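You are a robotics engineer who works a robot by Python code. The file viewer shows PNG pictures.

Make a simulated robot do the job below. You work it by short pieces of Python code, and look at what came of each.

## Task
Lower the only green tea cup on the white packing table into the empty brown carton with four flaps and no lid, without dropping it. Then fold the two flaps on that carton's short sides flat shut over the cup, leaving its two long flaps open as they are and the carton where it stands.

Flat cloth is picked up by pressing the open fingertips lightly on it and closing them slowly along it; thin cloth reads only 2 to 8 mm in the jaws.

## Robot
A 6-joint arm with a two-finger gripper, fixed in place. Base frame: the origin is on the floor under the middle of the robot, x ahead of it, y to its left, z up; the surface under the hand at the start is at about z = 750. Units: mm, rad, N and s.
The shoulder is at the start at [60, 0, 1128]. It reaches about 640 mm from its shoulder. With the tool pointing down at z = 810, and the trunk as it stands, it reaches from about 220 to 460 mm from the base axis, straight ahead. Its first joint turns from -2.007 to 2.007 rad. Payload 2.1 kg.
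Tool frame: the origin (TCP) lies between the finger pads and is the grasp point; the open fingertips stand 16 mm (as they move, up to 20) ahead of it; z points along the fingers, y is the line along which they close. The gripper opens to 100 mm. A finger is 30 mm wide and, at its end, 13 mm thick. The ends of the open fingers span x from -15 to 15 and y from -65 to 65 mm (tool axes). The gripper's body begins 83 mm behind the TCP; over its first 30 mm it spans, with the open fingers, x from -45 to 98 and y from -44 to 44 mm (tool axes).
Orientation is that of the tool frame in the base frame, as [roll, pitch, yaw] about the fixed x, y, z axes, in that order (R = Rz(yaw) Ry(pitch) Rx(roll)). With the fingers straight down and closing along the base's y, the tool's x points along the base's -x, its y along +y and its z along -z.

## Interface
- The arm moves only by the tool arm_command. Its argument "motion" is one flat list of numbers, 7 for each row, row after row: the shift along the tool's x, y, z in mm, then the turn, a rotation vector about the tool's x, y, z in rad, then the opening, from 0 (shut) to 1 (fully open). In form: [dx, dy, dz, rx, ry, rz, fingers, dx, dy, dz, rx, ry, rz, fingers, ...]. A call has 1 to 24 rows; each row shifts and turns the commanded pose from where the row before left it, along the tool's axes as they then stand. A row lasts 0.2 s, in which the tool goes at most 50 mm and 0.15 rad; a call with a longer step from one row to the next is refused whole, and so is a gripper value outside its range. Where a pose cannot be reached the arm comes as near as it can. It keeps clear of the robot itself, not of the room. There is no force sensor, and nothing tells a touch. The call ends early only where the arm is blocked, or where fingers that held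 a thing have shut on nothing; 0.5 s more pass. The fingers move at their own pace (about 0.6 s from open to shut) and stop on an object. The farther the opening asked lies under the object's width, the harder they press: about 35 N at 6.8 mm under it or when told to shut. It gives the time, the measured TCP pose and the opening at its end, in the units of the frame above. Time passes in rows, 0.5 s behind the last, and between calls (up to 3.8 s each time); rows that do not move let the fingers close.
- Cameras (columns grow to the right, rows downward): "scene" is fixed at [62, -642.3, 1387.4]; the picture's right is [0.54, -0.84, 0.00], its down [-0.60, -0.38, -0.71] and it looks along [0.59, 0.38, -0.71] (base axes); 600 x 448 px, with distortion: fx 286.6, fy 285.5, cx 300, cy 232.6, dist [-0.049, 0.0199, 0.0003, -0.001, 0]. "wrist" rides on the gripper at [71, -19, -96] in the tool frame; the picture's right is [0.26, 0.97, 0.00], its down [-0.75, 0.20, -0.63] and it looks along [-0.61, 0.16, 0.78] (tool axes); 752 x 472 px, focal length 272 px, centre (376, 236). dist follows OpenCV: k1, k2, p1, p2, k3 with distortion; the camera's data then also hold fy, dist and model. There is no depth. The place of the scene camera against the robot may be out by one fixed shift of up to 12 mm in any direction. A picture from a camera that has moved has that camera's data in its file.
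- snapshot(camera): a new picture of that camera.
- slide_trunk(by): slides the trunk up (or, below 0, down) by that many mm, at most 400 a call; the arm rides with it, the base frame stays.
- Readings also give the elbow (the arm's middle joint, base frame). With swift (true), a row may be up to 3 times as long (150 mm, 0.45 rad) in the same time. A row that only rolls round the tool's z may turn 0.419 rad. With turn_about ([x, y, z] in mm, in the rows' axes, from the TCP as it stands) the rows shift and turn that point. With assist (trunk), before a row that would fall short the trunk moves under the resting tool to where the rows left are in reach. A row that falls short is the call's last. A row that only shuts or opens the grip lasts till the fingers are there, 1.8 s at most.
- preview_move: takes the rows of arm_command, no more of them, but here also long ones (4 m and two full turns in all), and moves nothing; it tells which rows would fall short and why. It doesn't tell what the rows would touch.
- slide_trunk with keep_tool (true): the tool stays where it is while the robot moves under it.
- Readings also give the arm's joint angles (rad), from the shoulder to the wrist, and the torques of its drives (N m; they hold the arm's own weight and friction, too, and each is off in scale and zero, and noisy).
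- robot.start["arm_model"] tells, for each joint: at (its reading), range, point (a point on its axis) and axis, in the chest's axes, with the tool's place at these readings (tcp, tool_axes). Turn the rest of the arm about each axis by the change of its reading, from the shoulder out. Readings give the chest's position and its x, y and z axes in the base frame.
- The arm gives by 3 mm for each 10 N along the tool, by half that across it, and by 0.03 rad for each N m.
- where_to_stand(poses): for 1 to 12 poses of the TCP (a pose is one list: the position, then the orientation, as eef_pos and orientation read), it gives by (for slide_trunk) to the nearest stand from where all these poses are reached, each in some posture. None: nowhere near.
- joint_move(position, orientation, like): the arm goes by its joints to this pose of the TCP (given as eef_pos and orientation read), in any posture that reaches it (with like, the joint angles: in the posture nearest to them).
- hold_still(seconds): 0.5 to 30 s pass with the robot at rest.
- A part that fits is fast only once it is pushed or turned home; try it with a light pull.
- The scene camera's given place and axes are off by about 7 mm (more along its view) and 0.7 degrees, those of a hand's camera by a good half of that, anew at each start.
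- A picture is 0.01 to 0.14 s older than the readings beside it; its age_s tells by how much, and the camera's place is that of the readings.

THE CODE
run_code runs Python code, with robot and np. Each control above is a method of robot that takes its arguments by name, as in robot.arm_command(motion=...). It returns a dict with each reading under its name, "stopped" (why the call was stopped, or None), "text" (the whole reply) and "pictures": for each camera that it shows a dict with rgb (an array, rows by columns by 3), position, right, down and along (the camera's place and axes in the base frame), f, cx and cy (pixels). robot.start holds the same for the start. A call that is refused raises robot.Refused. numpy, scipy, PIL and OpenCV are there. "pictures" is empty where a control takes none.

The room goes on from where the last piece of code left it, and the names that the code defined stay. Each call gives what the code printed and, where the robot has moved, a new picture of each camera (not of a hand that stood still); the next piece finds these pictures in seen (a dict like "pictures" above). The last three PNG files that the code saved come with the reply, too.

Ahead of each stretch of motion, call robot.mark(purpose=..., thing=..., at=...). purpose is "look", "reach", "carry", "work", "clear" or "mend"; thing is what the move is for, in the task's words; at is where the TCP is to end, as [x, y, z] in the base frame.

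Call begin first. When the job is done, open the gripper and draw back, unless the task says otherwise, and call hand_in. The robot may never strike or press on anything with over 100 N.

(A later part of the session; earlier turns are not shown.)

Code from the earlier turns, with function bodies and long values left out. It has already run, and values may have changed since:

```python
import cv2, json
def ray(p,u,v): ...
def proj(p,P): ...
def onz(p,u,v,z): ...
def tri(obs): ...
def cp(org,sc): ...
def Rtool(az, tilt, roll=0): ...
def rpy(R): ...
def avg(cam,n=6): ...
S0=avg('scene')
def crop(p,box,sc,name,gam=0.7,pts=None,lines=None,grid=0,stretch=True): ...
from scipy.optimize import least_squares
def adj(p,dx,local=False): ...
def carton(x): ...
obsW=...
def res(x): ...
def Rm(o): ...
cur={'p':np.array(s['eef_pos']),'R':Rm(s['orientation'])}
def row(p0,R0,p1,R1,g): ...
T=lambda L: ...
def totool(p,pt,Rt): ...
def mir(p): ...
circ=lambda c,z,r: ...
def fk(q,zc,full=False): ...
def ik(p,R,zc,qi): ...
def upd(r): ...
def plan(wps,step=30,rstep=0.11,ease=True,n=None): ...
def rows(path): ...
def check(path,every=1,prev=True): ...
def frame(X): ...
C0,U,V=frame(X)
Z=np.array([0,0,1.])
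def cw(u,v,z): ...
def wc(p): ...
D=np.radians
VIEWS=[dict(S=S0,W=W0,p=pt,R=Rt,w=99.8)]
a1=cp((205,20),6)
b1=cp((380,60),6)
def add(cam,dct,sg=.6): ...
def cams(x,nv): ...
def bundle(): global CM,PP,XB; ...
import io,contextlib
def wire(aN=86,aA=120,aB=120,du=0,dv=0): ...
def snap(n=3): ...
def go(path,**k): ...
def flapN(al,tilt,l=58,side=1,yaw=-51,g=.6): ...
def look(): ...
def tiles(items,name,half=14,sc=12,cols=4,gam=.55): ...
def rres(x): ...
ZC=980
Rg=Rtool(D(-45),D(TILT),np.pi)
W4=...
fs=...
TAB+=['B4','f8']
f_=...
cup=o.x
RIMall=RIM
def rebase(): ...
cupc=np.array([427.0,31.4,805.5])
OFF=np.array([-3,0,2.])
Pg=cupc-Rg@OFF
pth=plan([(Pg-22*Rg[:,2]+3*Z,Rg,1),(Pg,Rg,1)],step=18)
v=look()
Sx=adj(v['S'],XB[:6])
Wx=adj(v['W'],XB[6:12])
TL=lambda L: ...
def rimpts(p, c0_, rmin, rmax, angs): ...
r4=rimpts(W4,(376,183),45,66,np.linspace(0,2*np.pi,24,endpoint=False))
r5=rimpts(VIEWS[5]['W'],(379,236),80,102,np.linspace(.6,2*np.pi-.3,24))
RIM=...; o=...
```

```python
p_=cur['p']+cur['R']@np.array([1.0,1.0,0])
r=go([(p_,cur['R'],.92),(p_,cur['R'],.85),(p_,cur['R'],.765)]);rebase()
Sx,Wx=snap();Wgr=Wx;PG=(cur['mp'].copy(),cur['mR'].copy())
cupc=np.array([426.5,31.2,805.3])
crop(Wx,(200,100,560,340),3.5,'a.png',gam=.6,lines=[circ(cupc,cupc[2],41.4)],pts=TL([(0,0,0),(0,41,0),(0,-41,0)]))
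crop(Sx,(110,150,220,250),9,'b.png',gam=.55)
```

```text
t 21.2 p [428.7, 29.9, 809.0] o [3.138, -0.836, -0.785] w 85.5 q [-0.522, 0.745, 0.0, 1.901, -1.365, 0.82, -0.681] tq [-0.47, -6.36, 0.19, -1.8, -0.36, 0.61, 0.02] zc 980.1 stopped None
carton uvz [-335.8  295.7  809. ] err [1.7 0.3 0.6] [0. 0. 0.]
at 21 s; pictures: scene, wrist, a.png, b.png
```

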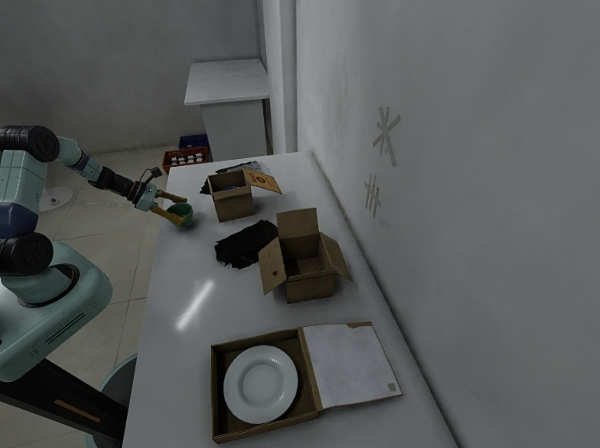

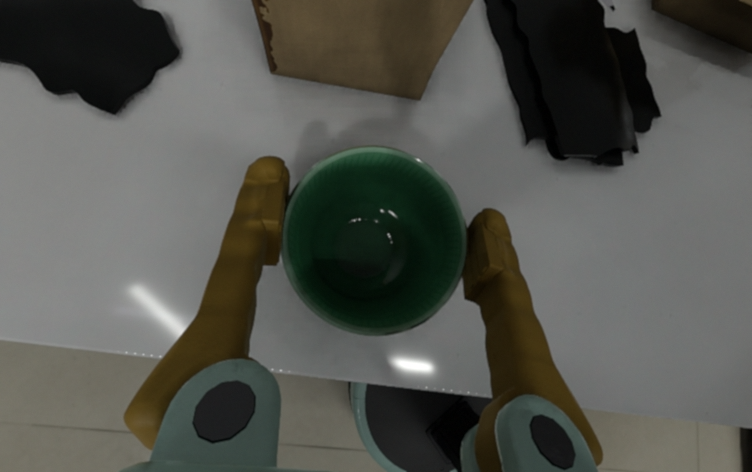

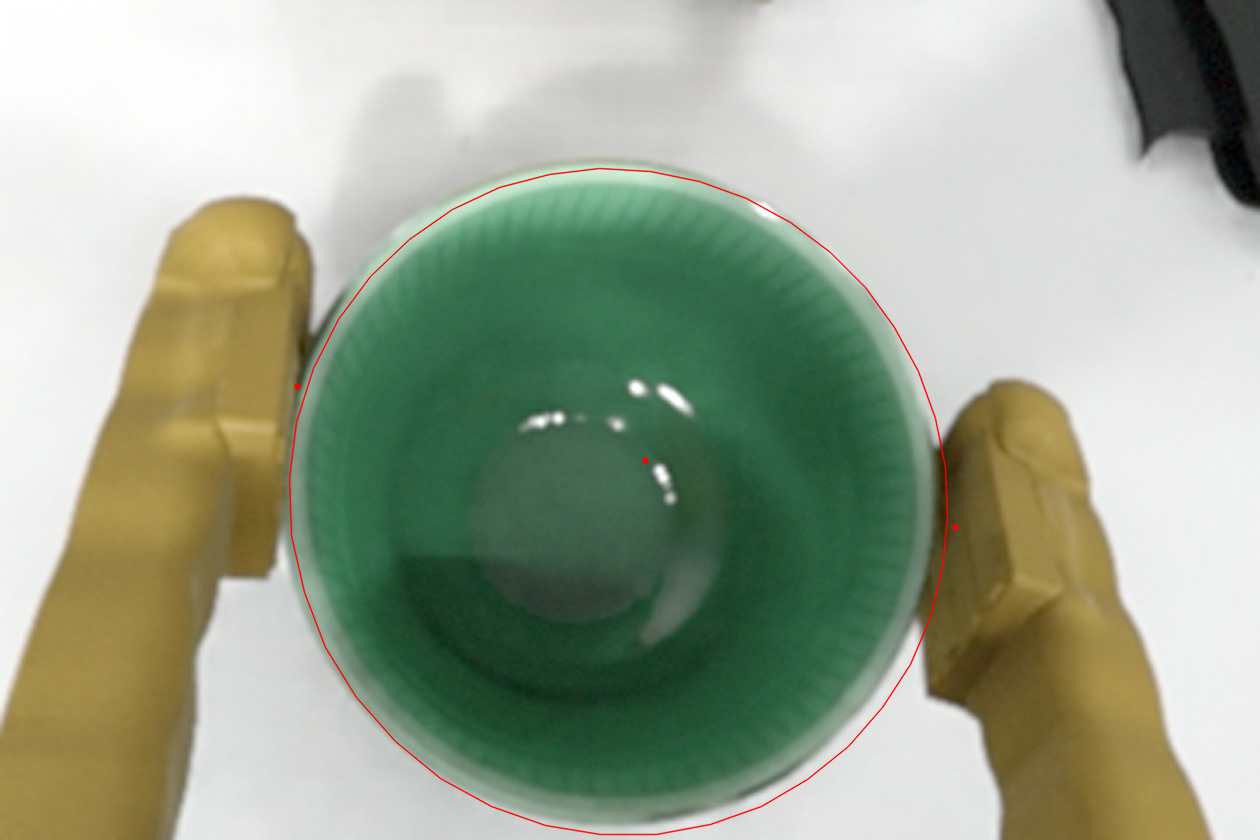

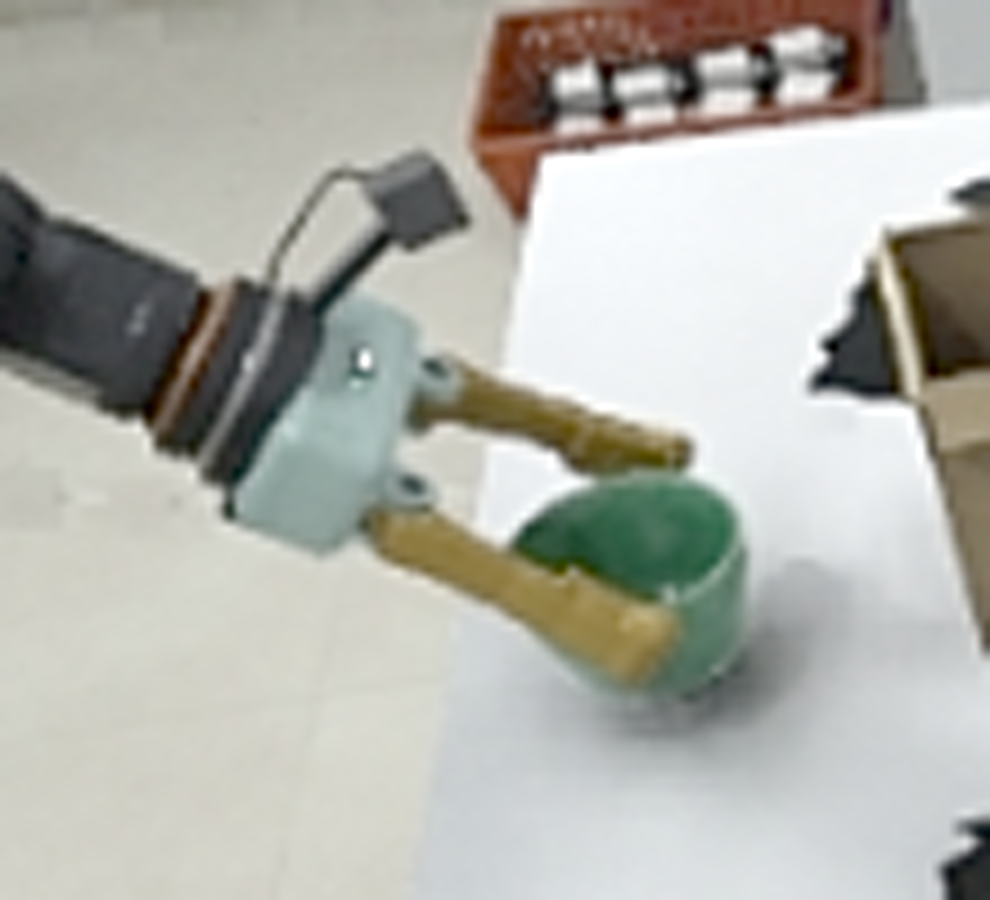

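```python
robot.mark(purpose="carry",thing="green tea cup into the brown carton",at=[float(v) for v in cw(12,0,812)])
pth=plan([(cur['p']+14*Z,cur['R'],.765)],step=8)
r=go(pth);rebase()
Sx,Wx=snap()
def cupin(Wx,R_=41.3):
    Wt_=totool(Wx,cur['mp'],cur['mR']);im=Wx['rgb'];gn=(im[...,1]-im[...,0])/(im.sum(2)+1)
    m=(gn>.06).astype(np.uint8);m[350:]=0;m=cv2.morphologyEx(m,cv2.MORPH_OPEN,np.ones((5,5),np.uint8))
    cn=max(cv2.findContours(m,cv2.RETR_EXTERNAL,cv2.CHAIN_APPROX_NONE)[0],key=cv2.contourArea);el=cv2.fitEllipse(cn)
    return np.round(el[0],1),np.round(el[1],1),round(el[2])
print(cupin(Wgr),cupin(Wx))
crop(Wx,(200,100,560,340),3.5,'a.png',gam=.6,pts=TL([(0,0,0),(0,41,0),(0,-41,0)]))
crop(Sx,(110,150,220,250),9,'b.png',gam=.55)
```

```text
t 22.3 p [426.9, 30.4, 823.2] o [3.138, -0.836, -0.783] w 85.5 q [-0.524, 0.695, 0.0, 1.911, -1.326, 0.831, -0.735] tq [-0.12, -6.59, 0.19, -2.27, -0.49, 0.89, 0.02] zc 980.1 stopped None
carton uvz [-337.4  294.8  823.2] err [-1.6 -0.9  0.2] [ 0.001  0.    -0.001]
(array([373.3, 240.5]), array([183.3, 188. ]), 153) (array([373.3, 240.4]), array([183.3, 188.1]), 150)
at 22 s; pictures: scene, wrist, a.png, b.png
```

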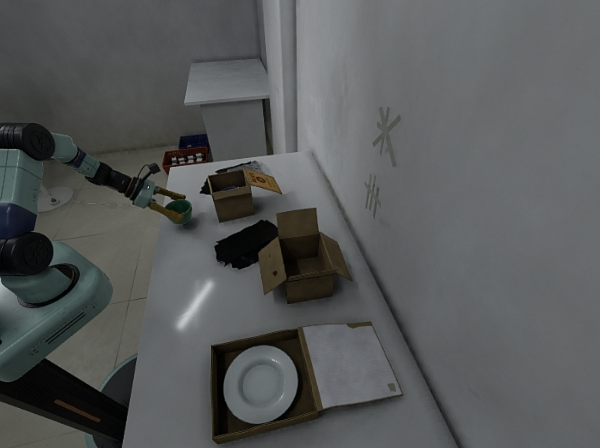

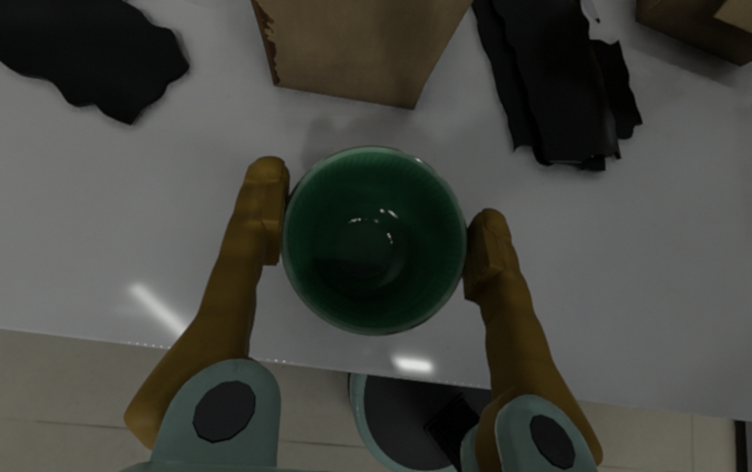

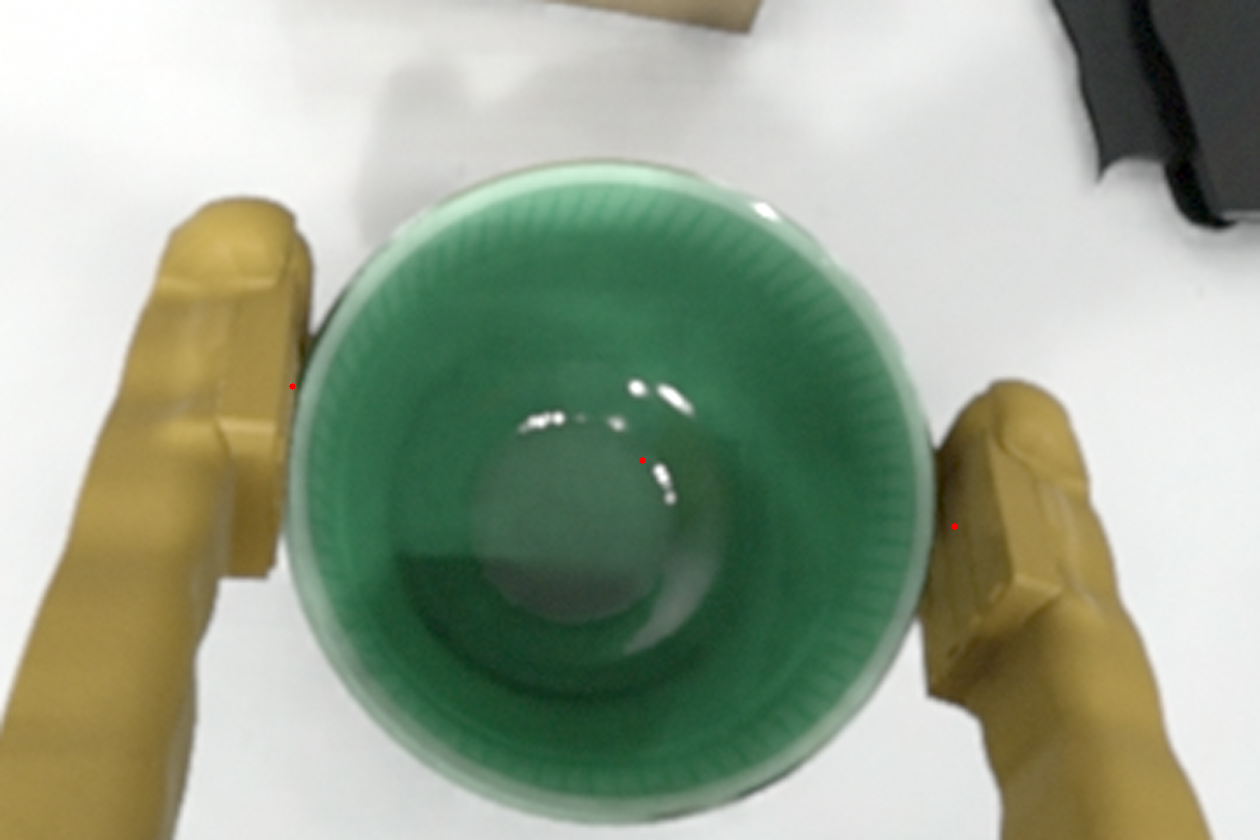

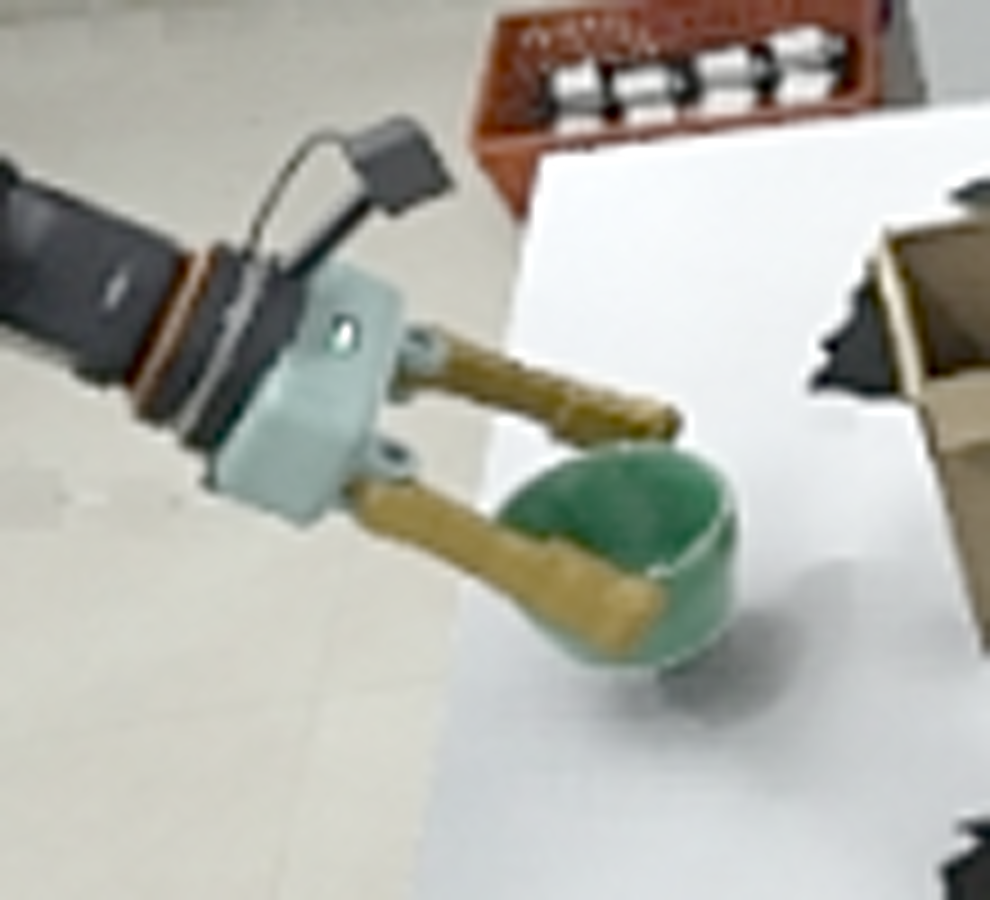

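```python
Ri=lambda y:Rtool(D(y),D(48),np.pi)
G=.765
pth=plan([(cw(-325,245,875),Ri(-47),G),(cw(-240,110,925),Ri(-51),G),(cw(-135,18,934),Ri(-53),G),(cw(-65,1,933),Ri(-52),G),(cw(-12,0,922),Ri(-50.7),G)],step=28)
check(pth)
```

```text
0 [423.  26. 831.] [-0.52  0.65  1.95 -1.32  0.83 -0.74] 0.0 wd 286.1
1 [415.  15. 847.] [-0.5   0.56  2.01 -1.31  0.83 -0.77] 0.0 wd 275.6
2 [405.  -1. 866.] [-0.47  0.46  2.09 -1.3   0.83 -0.82] 0.0 wd 262.9
3 [397. -20. 879.] [-0.42  0.37  2.16 -1.3   0.82 -0.85] 0.0 wd 251.7
4 [389. -41. 890.] [-0.35  0.28  2.22 -1.32  0.79 -0.89] 0.0 wd 240.6
5 [381. -64. 900.] [-0.27  0.2   2.28 -1.35  0.75 -0.93] 0.0 wd 230.5
6 [374. -90. 908.] [-0.16  0.13  2.32 -1.38  0.7  -0.99] 0.0 wd 222.8
7 [ 368. -116.  916.] [-0.04  0.08  2.34 -1.41  0.64 -1.06] 0.0 wd 218.7
8 [ 364. -142.  921.] [ 0.08  0.05  2.34 -1.44  0.57 -1.13] 0.0 wd 218.8
9 [ 362. -168.  925.] [ 0.2   0.06  2.32 -1.46  0.49 -1.19] 0.0 wd 223.4
10 [ 363. -194.  928.] [ 0.32  0.08  2.27 -1.48  0.42 -1.26] 0.0 wd 231.5
11 [ 363. -221.  930.] [ 0.43  0.12  2.21 -1.47  0.35 -1.35] 0.0 wd 242.6
12 [ 365. -248.  932.] [ 0.53  0.17  2.13 -1.42  0.29 -1.47] 0.0 wd 256.2
13 [ 366. -274.  933.] [ 0.61  0.23  2.04 -1.3   0.23 -1.64] 0.0 wd 271.8
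14 [ 369. -300.  934.] [ 0.68  0.29  1.93 -1.11  0.2  -1.88] 0.0 wd 288.3
15 [ 374. -324.  934.] [ 0.73  0.37  1.81 -0.83  0.19 -2.2 ] 0.0 wd 307.0
16 [ 389. -347.  934.] [ 0.76  0.48  1.63 -0.54  0.22 -2.51] 0.0 wd 331.6
17 [ 405. -369.  933.] [ 0.78  0.6   1.43 -0.35  0.29 -2.72] 0.0 wd 357.1
18 [ 422. -389.  930.] [ 0.79  0.74  1.2  -0.22  0.38 -2.86] 0.0 wd 380.7
19 [ 436. -402.  925.] [ 0.79  0.86  0.99 -0.17  0.46 -2.93] 0.0 wd 398.2
20 [ 442. -408.  922.] [ 0.79  0.93  0.87 -0.14  0.51 -2.95] 0.0 wd 406.4
21 every row is in reach
at 22 s; pictures: scene, wrist
```

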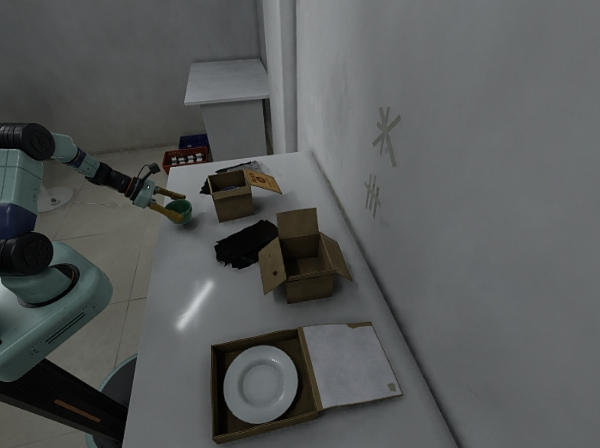

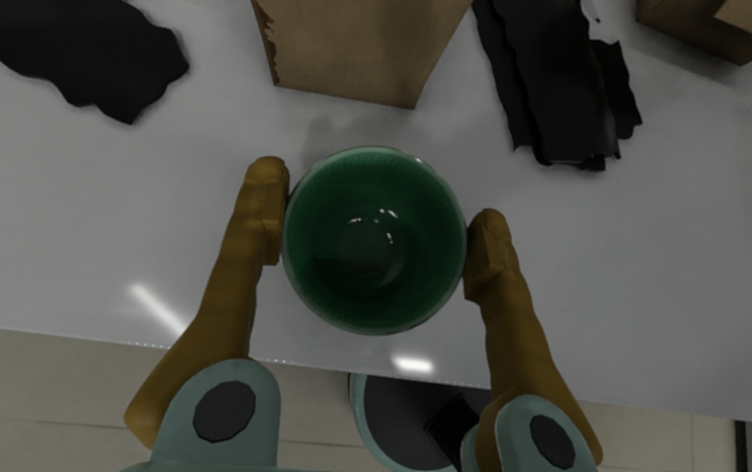

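```python
pth=plan([(cw(-305,235,880),Ri(-49),G),(cw(-205,105,930),Ri(-56),G),(cw(-120,22,938),Ri(-57),G),(cw(-60,2,934),Ri(-54),G),(cw(-12,0,922),Ri(-50.7),G)],step=24)
check(pth,2)
if len(pth)<=24 and 'every row' in robot.preview_move(motion=rows(pth))['text']:
    r=go(pth);rebase()
    Sx,Wx=snap();print(cupin(Wx))
    crop(Wx,(100,0,650,440),2.2,'a.png',gam=.6,lines=wire(218))
    crop(Sx,(210,150,360,310),6,'b.png',gam=.55,lines=wire(218))
```

```text
0 [425.  25. 829.] [-0.51  0.66  1.94 -1.32  0.83 -0.74] 0.0 wd 287.6
2 [415.  -4. 858.] [-0.45  0.51  2.04 -1.31  0.83 -0.81] 0.0 wd 271.5
4 [405. -40. 883.] [-0.34  0.37  2.12 -1.3   0.8  -0.9 ] 0.0 wd 258.0
6 [397. -81. 901.] [-0.2   0.27  2.18 -1.32  0.75 -1.  ] 0.0 wd 248.3
8 [ 389. -126.  916.] [-0.02  0.19  2.19 -1.34  0.67 -1.12] 0.0 wd 245.3
10 [ 384. -172.  926.] [ 0.16  0.17  2.16 -1.33  0.58 -1.25] 0.0 wd 251.3
12 [ 383. -217.  932.] [ 0.34  0.2   2.08 -1.31  0.48 -1.4 ] 0.0 wd 265.2
14 [ 383. -264.  936.] [ 0.5   0.27  1.95 -1.21  0.38 -1.62] 0.0 wd 285.1
16 [ 383. -310.  938.] [ 0.64  0.37  1.79 -1.    0.31 -1.92] 0.0 wd 309.4
18 [ 398. -354.  936.] [ 0.73  0.53  1.54 -0.61  0.3  -2.4 ] 0.0 wd 344.1
20 [ 425. -391.  930.] [ 0.78  0.76  1.16 -0.26  0.4  -2.81] 0.0 wd 384.4
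22 [ 442. -408.  922.] [ 0.79  0.93  0.87 -0.14  0.51 -2.95] 0.0 wd 406.4
23 every row is in reach
t 27.4 p [441.2, -408.7, 921.3] o [3.136, -0.842, -0.886] w 85.5 q [0.791, 0.934, 0.0, 0.871, -0.157, 0.503, -2.939] tq [-0.75, -9.17, 0.27, -4.1, 0.02, -1.04, 0.0] zc 980.1 stopped None
carton uvz [-12.6  -1.1 921.3] err [-0.6 -1.1 -0.7] [-0.006  0.004  0.001]
(array([372.6, 240.6]), array([184.6, 186.9]), 146)
at 27 s; pictures: scene, wrist, a.png, b.png
```

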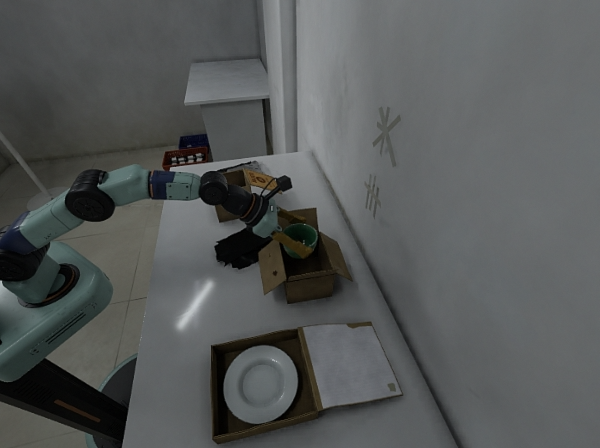

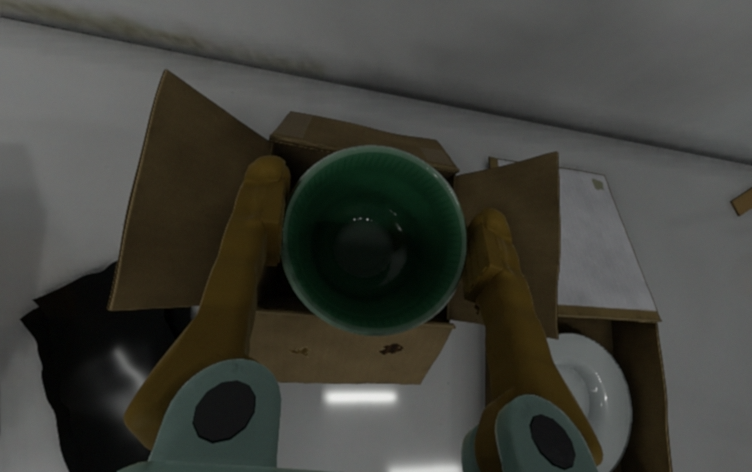

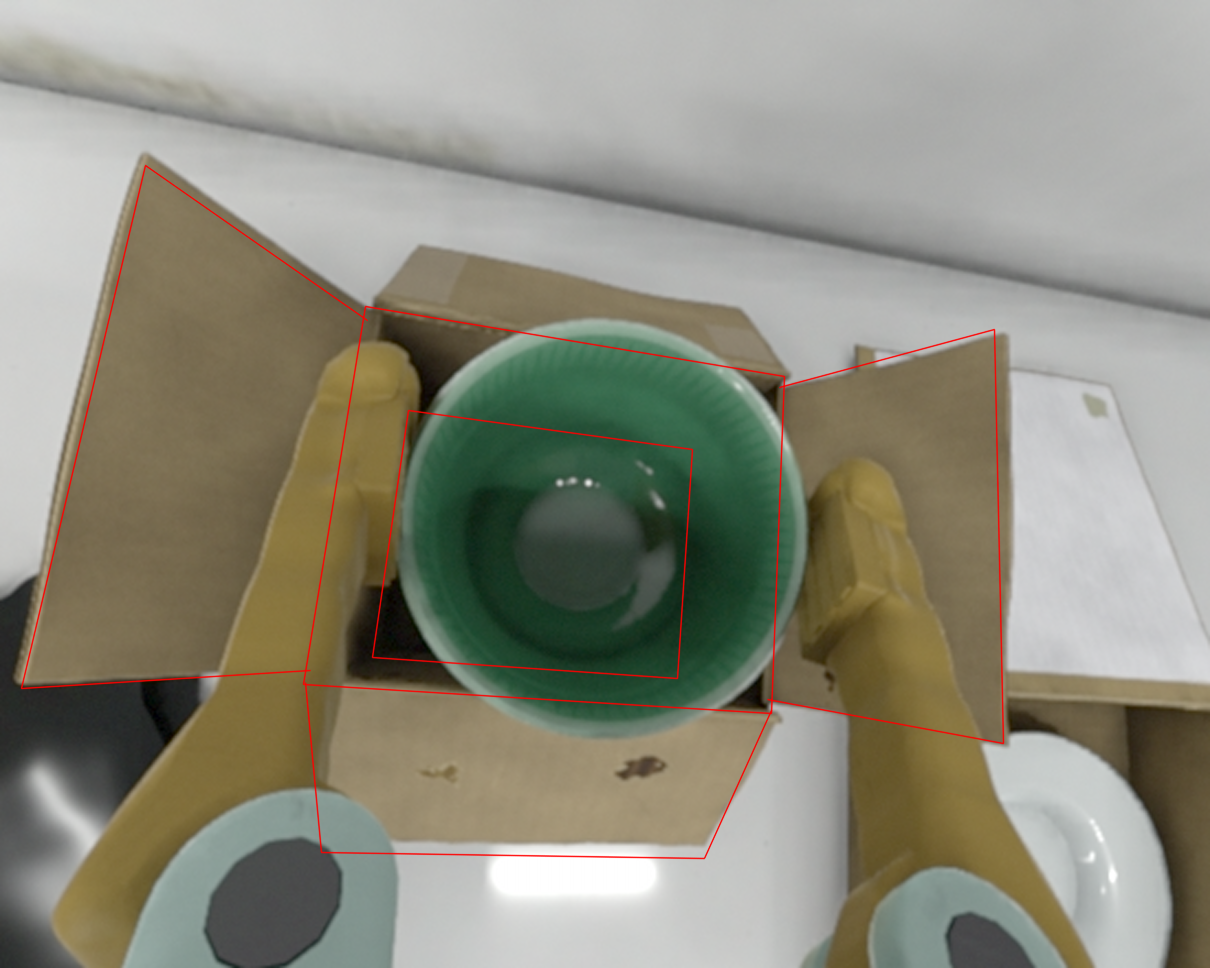

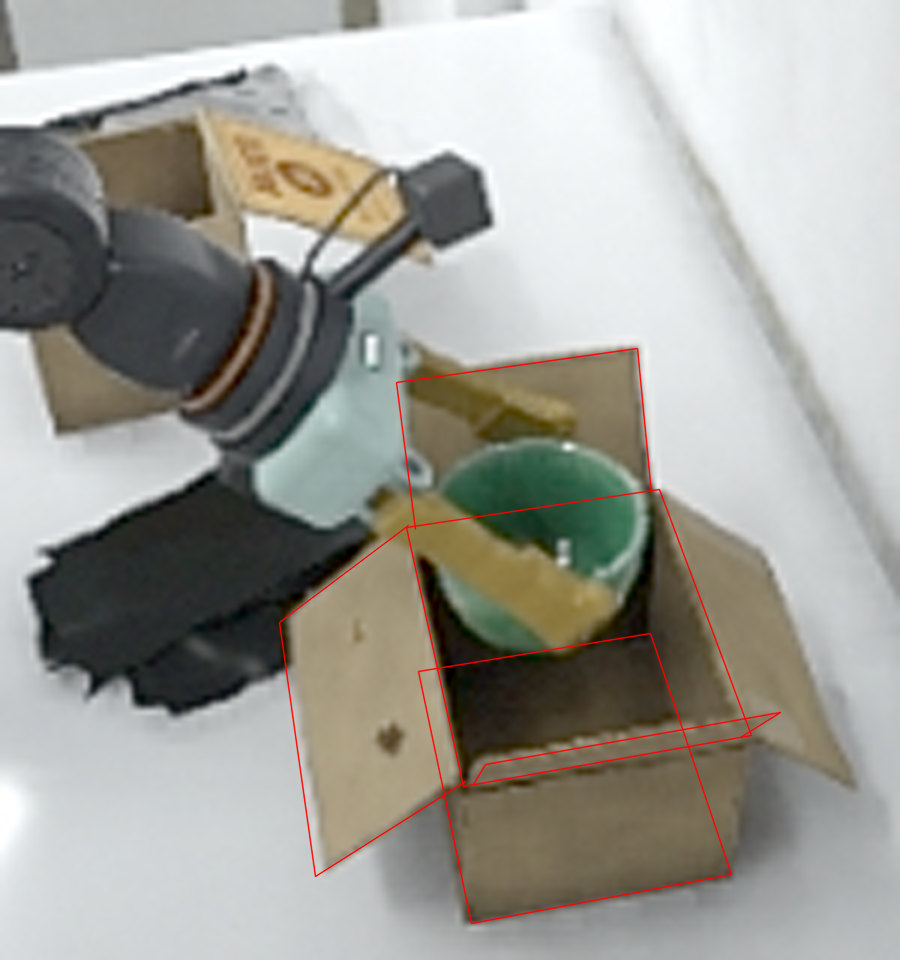

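```python
pth=plan([(cw(0,0,885),Ri(-50.3),G),(cw(6,0,846),Ri(-50),G)],step=16)
check(pth,2)
if 'every row' in robot.preview_move(motion=rows(pth))['text']:
    r=go(pth);rebase()
    Sx,Wx=snap();print(cupin(Wx))
    crop(Wx,(130,60,630,440),2.6,'a.png',gam=.5)
    crop(Sx,(220,170,360,310),7,'b.png',gam=.55)
```

```text
0 [ 443. -410.  916.] [ 0.79  0.95  0.87 -0.16  0.49 -2.94] 0.0 wd 406.1
2 [ 450. -416.  892.] [ 0.79  1.05  0.79 -0.14  0.47 -2.95] 0.0 wd 410.9
4 [ 454. -420.  863.] [ 0.79  1.15  0.74 -0.14  0.43 -2.96] 0.0 wd 413.6
6 [ 455. -421.  846.] [ 0.8   1.2   0.72 -0.15  0.4  -2.95] 0.0 wd 414.5
7 every row is in reach
t 29.2 p [456.2, -422.6, 845.5] o [-3.131, -0.831, -0.872] w 85.5 q [0.801, 1.222, 0.0, 0.656, -0.101, 0.435, -3.0] tq [-0.37, -10.61, 0.12, -3.77, -0.01, -1.05, 0.02] zc 980.1 stopped None
carton uvz [  7.8   0.  845.5] err [ 1.8  0.  -0.5] [ 0.011 -0.007 -0.   ]
(array([372.2, 241.8]), array([185.4, 188.9]), 175)
at 29 s; pictures: scene, wrist, a.png, b.png
```

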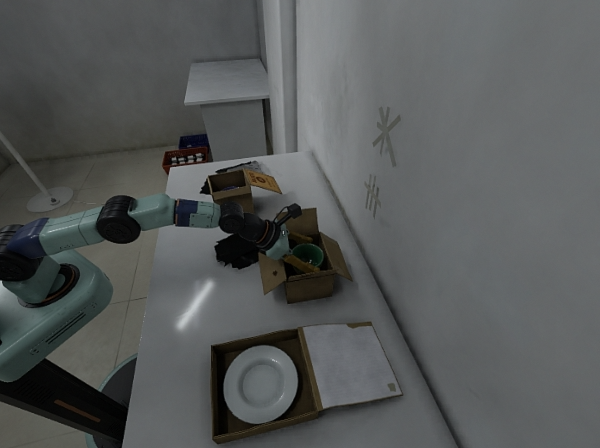

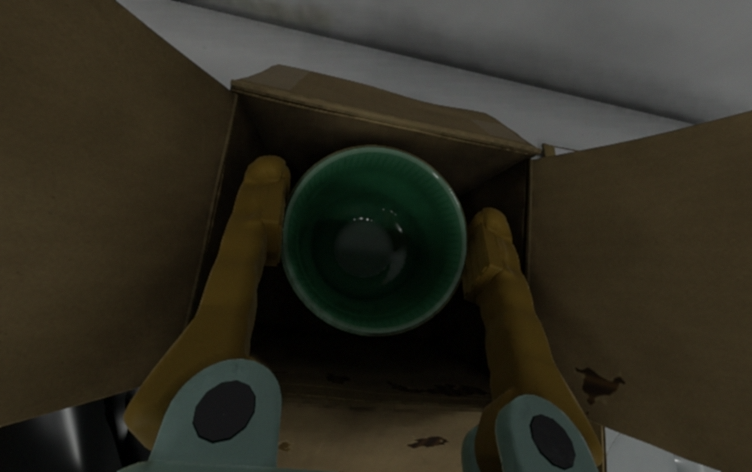

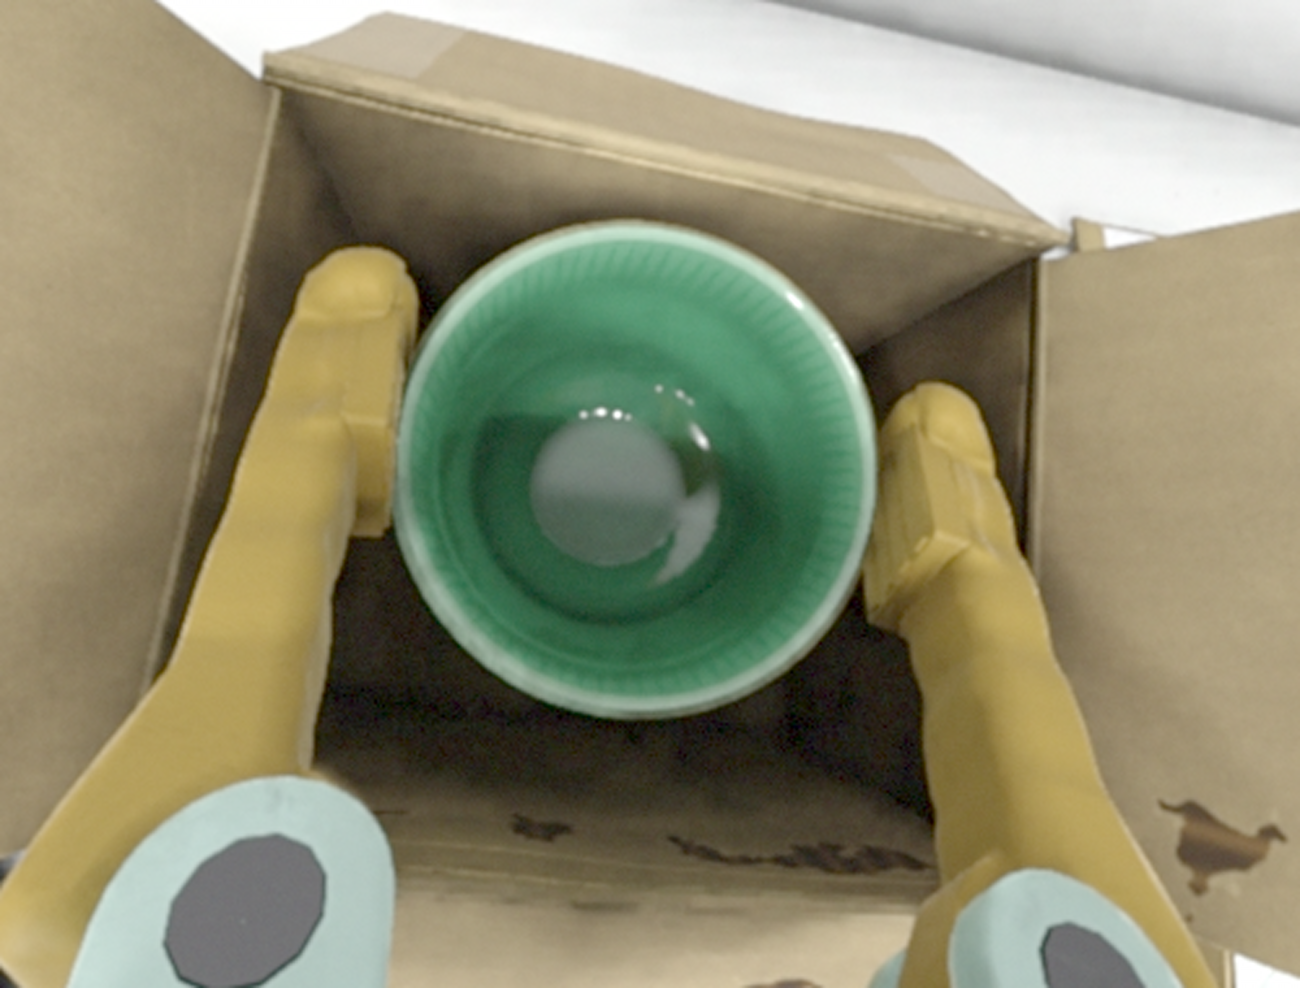

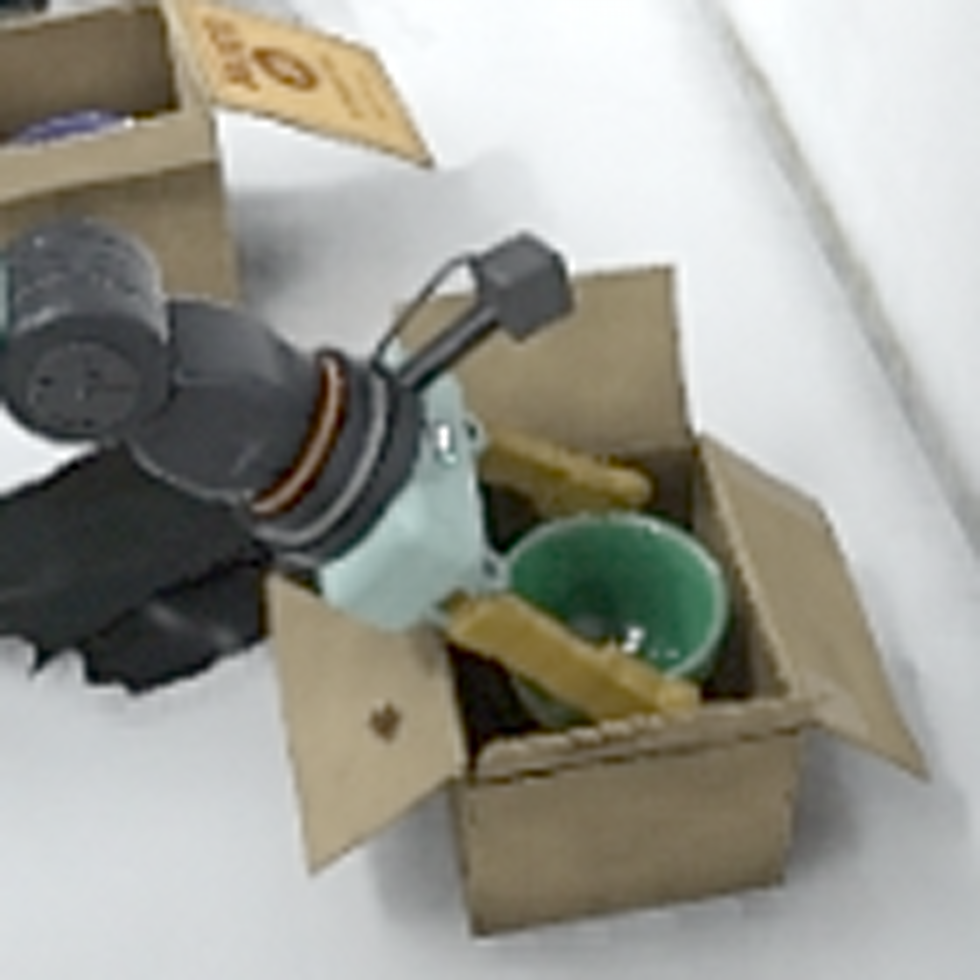

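```python
k6=cp((130,60),2.6);W6=Wx
for z in(843,846,849):
    print(z,[wc(onz(Wx,*k6(*q),z))[:2].round(1) for q in[(280,88),(640,162),(1035,253),(222,390),(1028,400),(600,885),(600,912)]])
print('T3in',[wc(tri([(Wx,k6(280,88)),(CM[1],a1(580,398))])[0]),wc(tri([(Wx,k6(1035,253)),(CM[1],b1(410,335))])[0])])
for z in(840,842,844): print('rim',z,[wc(onz(Wx,*k6(*q),z))[:2].round(1) for q in[(680,223),(600,717),(395,440),(876,500)]])
def toolpt(P_,p,R): return R.T@(P_-p)
for u_,z_ in((8,812),(10,812),(12,812),(12,810)):
    p_=cw(u_,0,z_);R_=Rtool(D(-50.3),D(47.8),np.pi)
    print(u_,z_,[toolpt(cw(-55,v_,852.5),p_,R_).round(1) for v_ in(-35,0,48)],np.linalg.norm(p_-220*R_[:,2]-[60,0,ZC]).round(1),ik(p_,R_,ZC,cur['q'])[0])
```

```text
843 [array([57.6, 67.3]), array([57.7,  7.7]), array([ 55.9, -70.4]), array([ 7.1, 66.4]), array([ 26.6, -69.7]), array([-59.9,   0.4]), array([-63.6,  -0. ])]
846 [array([55.7, 66. ]), array([55.9,  8. ]), array([ 54.1, -68. ]), array([ 6.6, 65.2]), array([ 25.5, -67.3]), array([-58.6,   0.9]), array([-62.3,   0.5])]
849 [array([53.9, 64.8]), array([54. ,  8.3]), array([ 52.3, -65.6]), array([ 6.1, 64. ]), array([ 24.5, -64.9]), array([-57.4,   1.5]), array([-60.9,   1. ])]
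T3in [array([ 55.81 ,  66.301, 845.5  ]), array([ 53.001, -66.546, 847.9  ])]
rim 840 [array([49.5, -1.2]), array([-36.3,   2.9]), array([ 3.5, 41. ]), array([  4.5, -42.2])]
rim 842 [array([48.4, -0.8]), array([-35.9,   3.2]), array([ 3.2, 40.7]), array([  4.2, -41.1])]
rim 844 [array([47.4, -0.4]), array([-35.5,   3.5]), array([ 3. , 40.3]), array([  3.9, -40. ])]
8 812 [array([-10.3,  39.8, -71.7]), array([-12.2,   4.9, -73.7]), array([-14.7, -42.9, -76.5])] 417.4 [ 0.794  1.308  0.     0.648 -0.178  0.358 -2.918]
10 812 [array([-11.7,  40. , -73.2]), array([-13.5,   5.1, -75.2]), array([-16.1, -42.8, -78. ])] 419.4 [ 0.794  1.335  0.     0.591 -0.165  0.387 -2.932]
12 812 [array([-13. ,  40.1, -74.7]), array([-14.9,   5.3, -76.7]), array([-17.4, -42.6, -79.5])] 421.4 [ 0.794  1.368  0.     0.522 -0.152  0.423 -2.947]
12 810 [array([-11.5,  40.1, -76. ]), array([-13.4,   5.3, -78. ]), array([-15.9, -42.6, -80.8])] 421.5 [ 0.794  1.375  0.     0.518 -0.153  0.421 -2.946]
at 29 s; pictures: none, as the robot has not moved
```

```python
R_=Rtool(D(-50.2),D(48),np.pi)
pth=plan([(cw(11,-.3,828),R_,G),(cw(12,-.3,814.5),R_,G)],step=8)
check(pth,2)
if 'every row' in robot.preview_move(motion=rows(pth))['text']:
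    r=go(pth);rebase()
    Sx,Wx=snap();print(cupin(Wx))
    crop(Wx,(130,30,630,440),2.6,'a.png',gam=.5,lines=[[cw(54.7,66,846.5),cw(54,-67,846.5)]])
    crop(Sx,(220,170,360,310),7,'b.png',gam=.55)
```

```text
0 [ 457. -423.  843.] [ 0.8   1.24  0.64 -0.1   0.43 -3.  ] 0.0 wd 417.6
2 [ 458. -425.  830.] [ 0.8   1.29  0.6  -0.14  0.42 -2.96] 0.0 wd 419.2
4 [ 459. -426.  817.] [ 0.8   1.34  0.55 -0.15  0.41 -2.95] 0.0 wd 420.6
5 [ 459. -426.  815.] [ 0.8   1.35  0.55 -0.15  0.41 -2.95] 0.0 wd 420.8
6 every row is in reach
t 31.0 p [459.0, -424.9, 814.4] o [3.138, -0.84, -0.873] w 85.5 q [0.794, 1.344, 0.0, 0.564, -0.162, 0.4, -2.939] tq [-0.45, -10.05, 0.14, -4.01, 0.02, -1.04, -0.02] zc 980.1 stopped None
carton uvz [ 11.4   0.4 814.4] err [-0.6  0.7 -0.1] [-0.001  0.002 -0.002]
(array([372.8, 239.6]), array([182.5, 187.3]), 156)
at 31 s; pictures: scene, wrist, a.png, b.png
```

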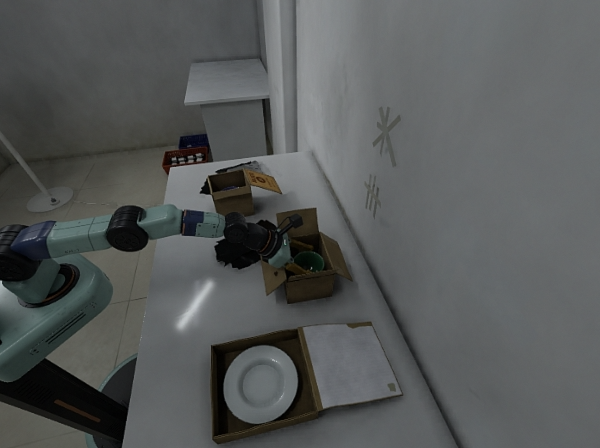

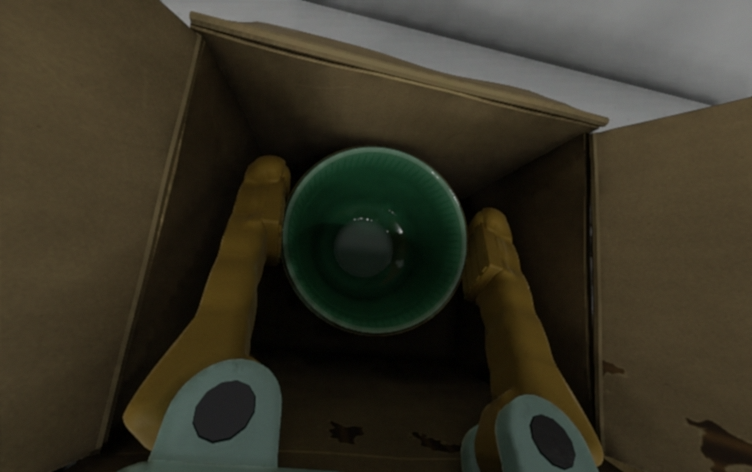

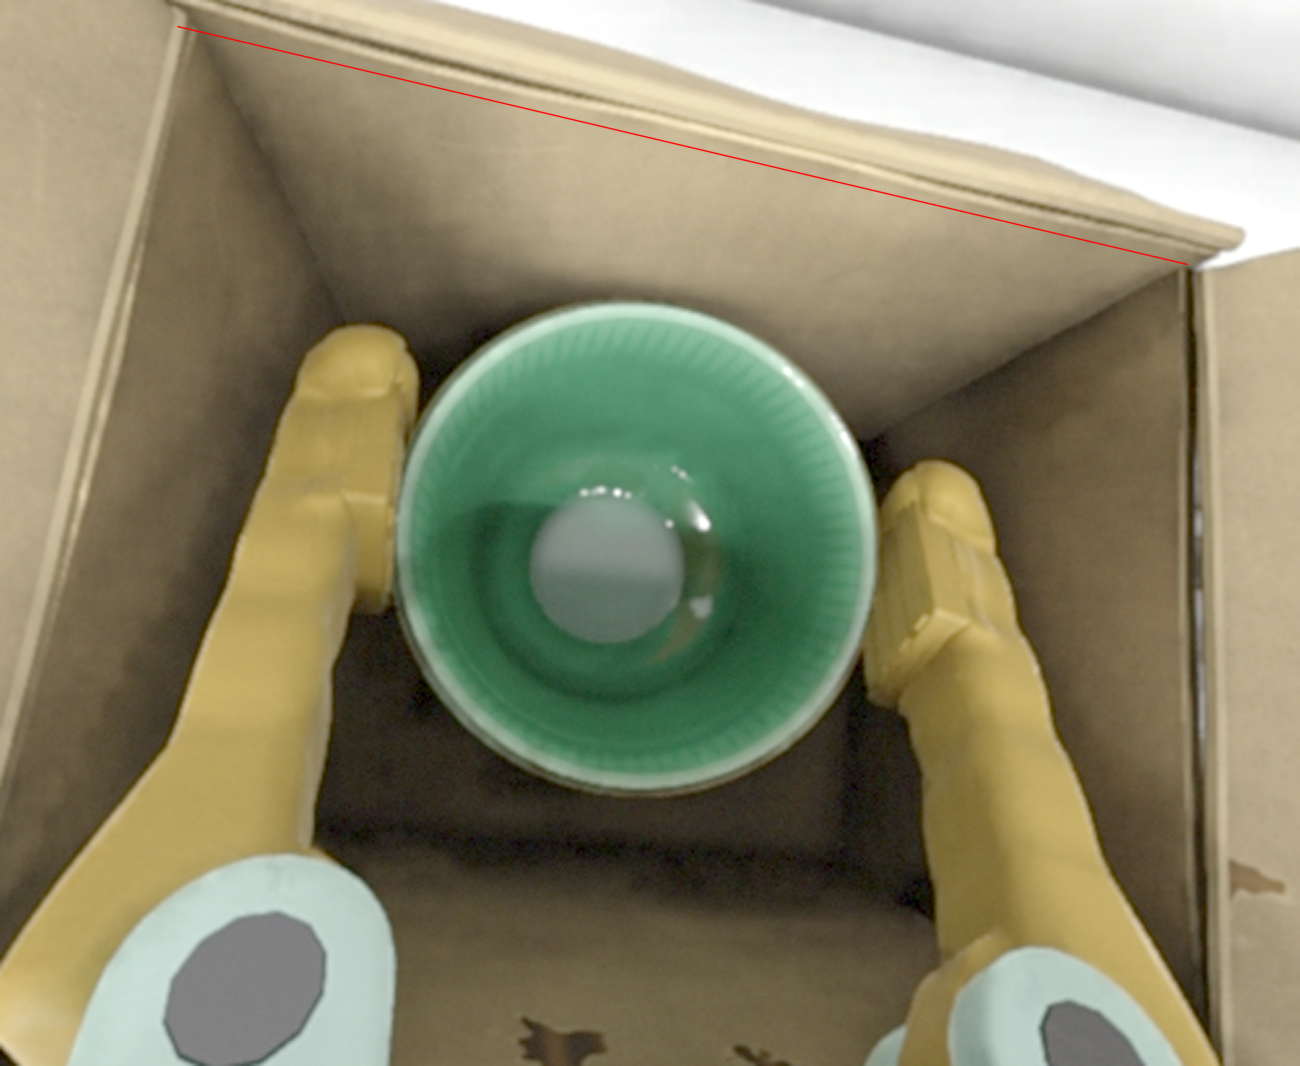

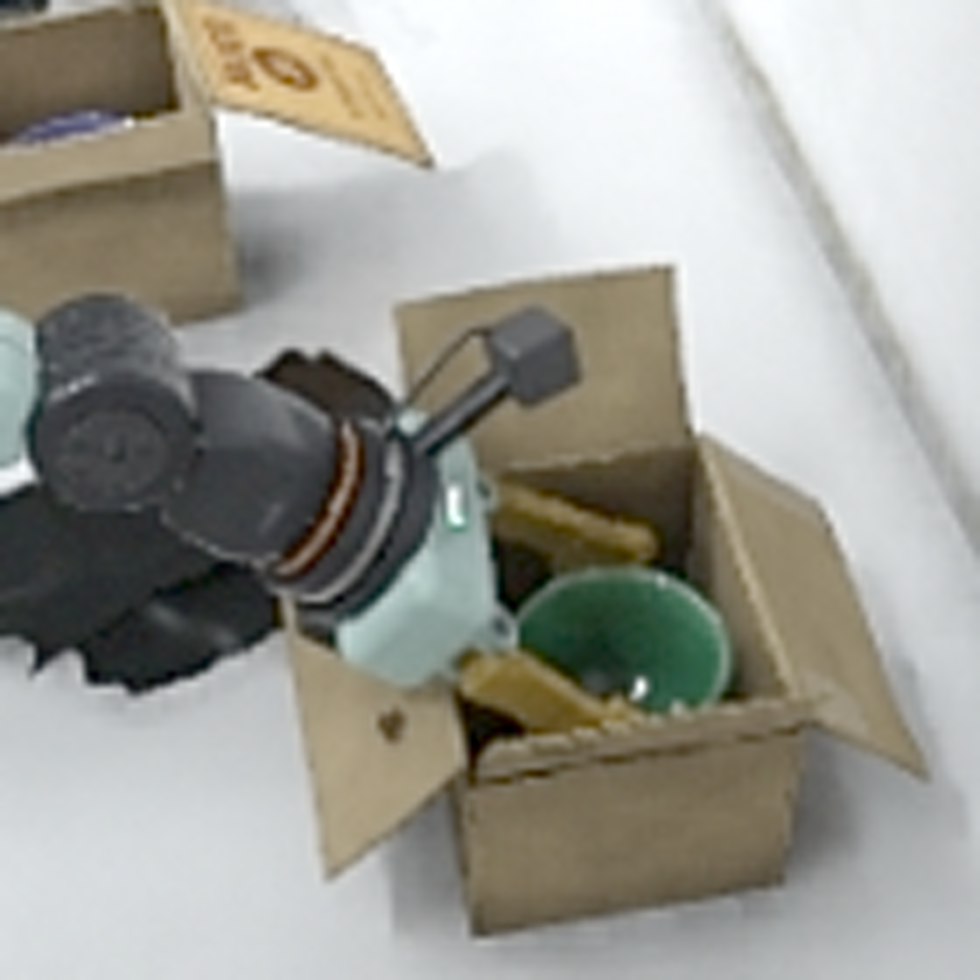

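```python
W7=Wx;S7=Sx
pth=plan([(cur['p']+.8*U-3.6*Z,cur['R'],G)],n=2,ease=False)
r=go(pth);rebase()
Sx,Wx=snap();print(cupin(Wx))
def shift(A,B,box):
    x0,y0,x1,y1=box;g=lambda p:p['rgb'].mean(2).astype(np.float32)
    Wm=np.array([[1,0,x0],[0,1,y0]],np.float32)
    _,Wm=cv2.findTransformECC(g(A)[y0:y1,x0:x1],g(B),Wm,cv2.MOTION_TRANSLATION,(3,100,1e-6),None,3)
    return (Wm[:,2]-[x0,y0]).round(2)
print('cup floor',shift(W7,Wx,(330,225,395,285)),'rim',shift(W7,Wx,(330,140,430,175)),'corner',shift(W7,Wx,(580,110,615,145)),'scene carton',shift(S0,Sx,(283,288,338,308)),shift(S0,Sx,(295,203,322,220)))
crop(Wx,(130,0,630,440),2.4,'a.png',gam=.5,lines=[[cw(54.7,66,846.5),cw(54,-67,846.5)]])
crop(Sx,(220,170,360,310),7,'b.png',gam=.55)
```

```text
t 31.7 p [459.1, -425.2, 812.8] o [3.14, -0.84, -0.875] w 85.5 q [0.794, 1.367, 0.0, 0.527, -0.152, 0.415, -2.95] tq [-0.08, -8.08, 0.13, -2.87, -0.02, -0.67, -0.05] zc 980.2 stopped None
carton uvz [ 11.7   0.3 812.8] err [-0.5 -0.1  2. ] [ 0.001 -0.     0.001]
(array([372.8, 239.6]), array([182.3, 187. ]), 156)
cup floor [-0.06  0.05] rim [0.01 0.  ] corner [ 4.73 -2.26] scene carton [-2.33  0.4 ] [0.22 0.09]
at 32 s; pictures: scene, wrist, a.png, b.png
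```

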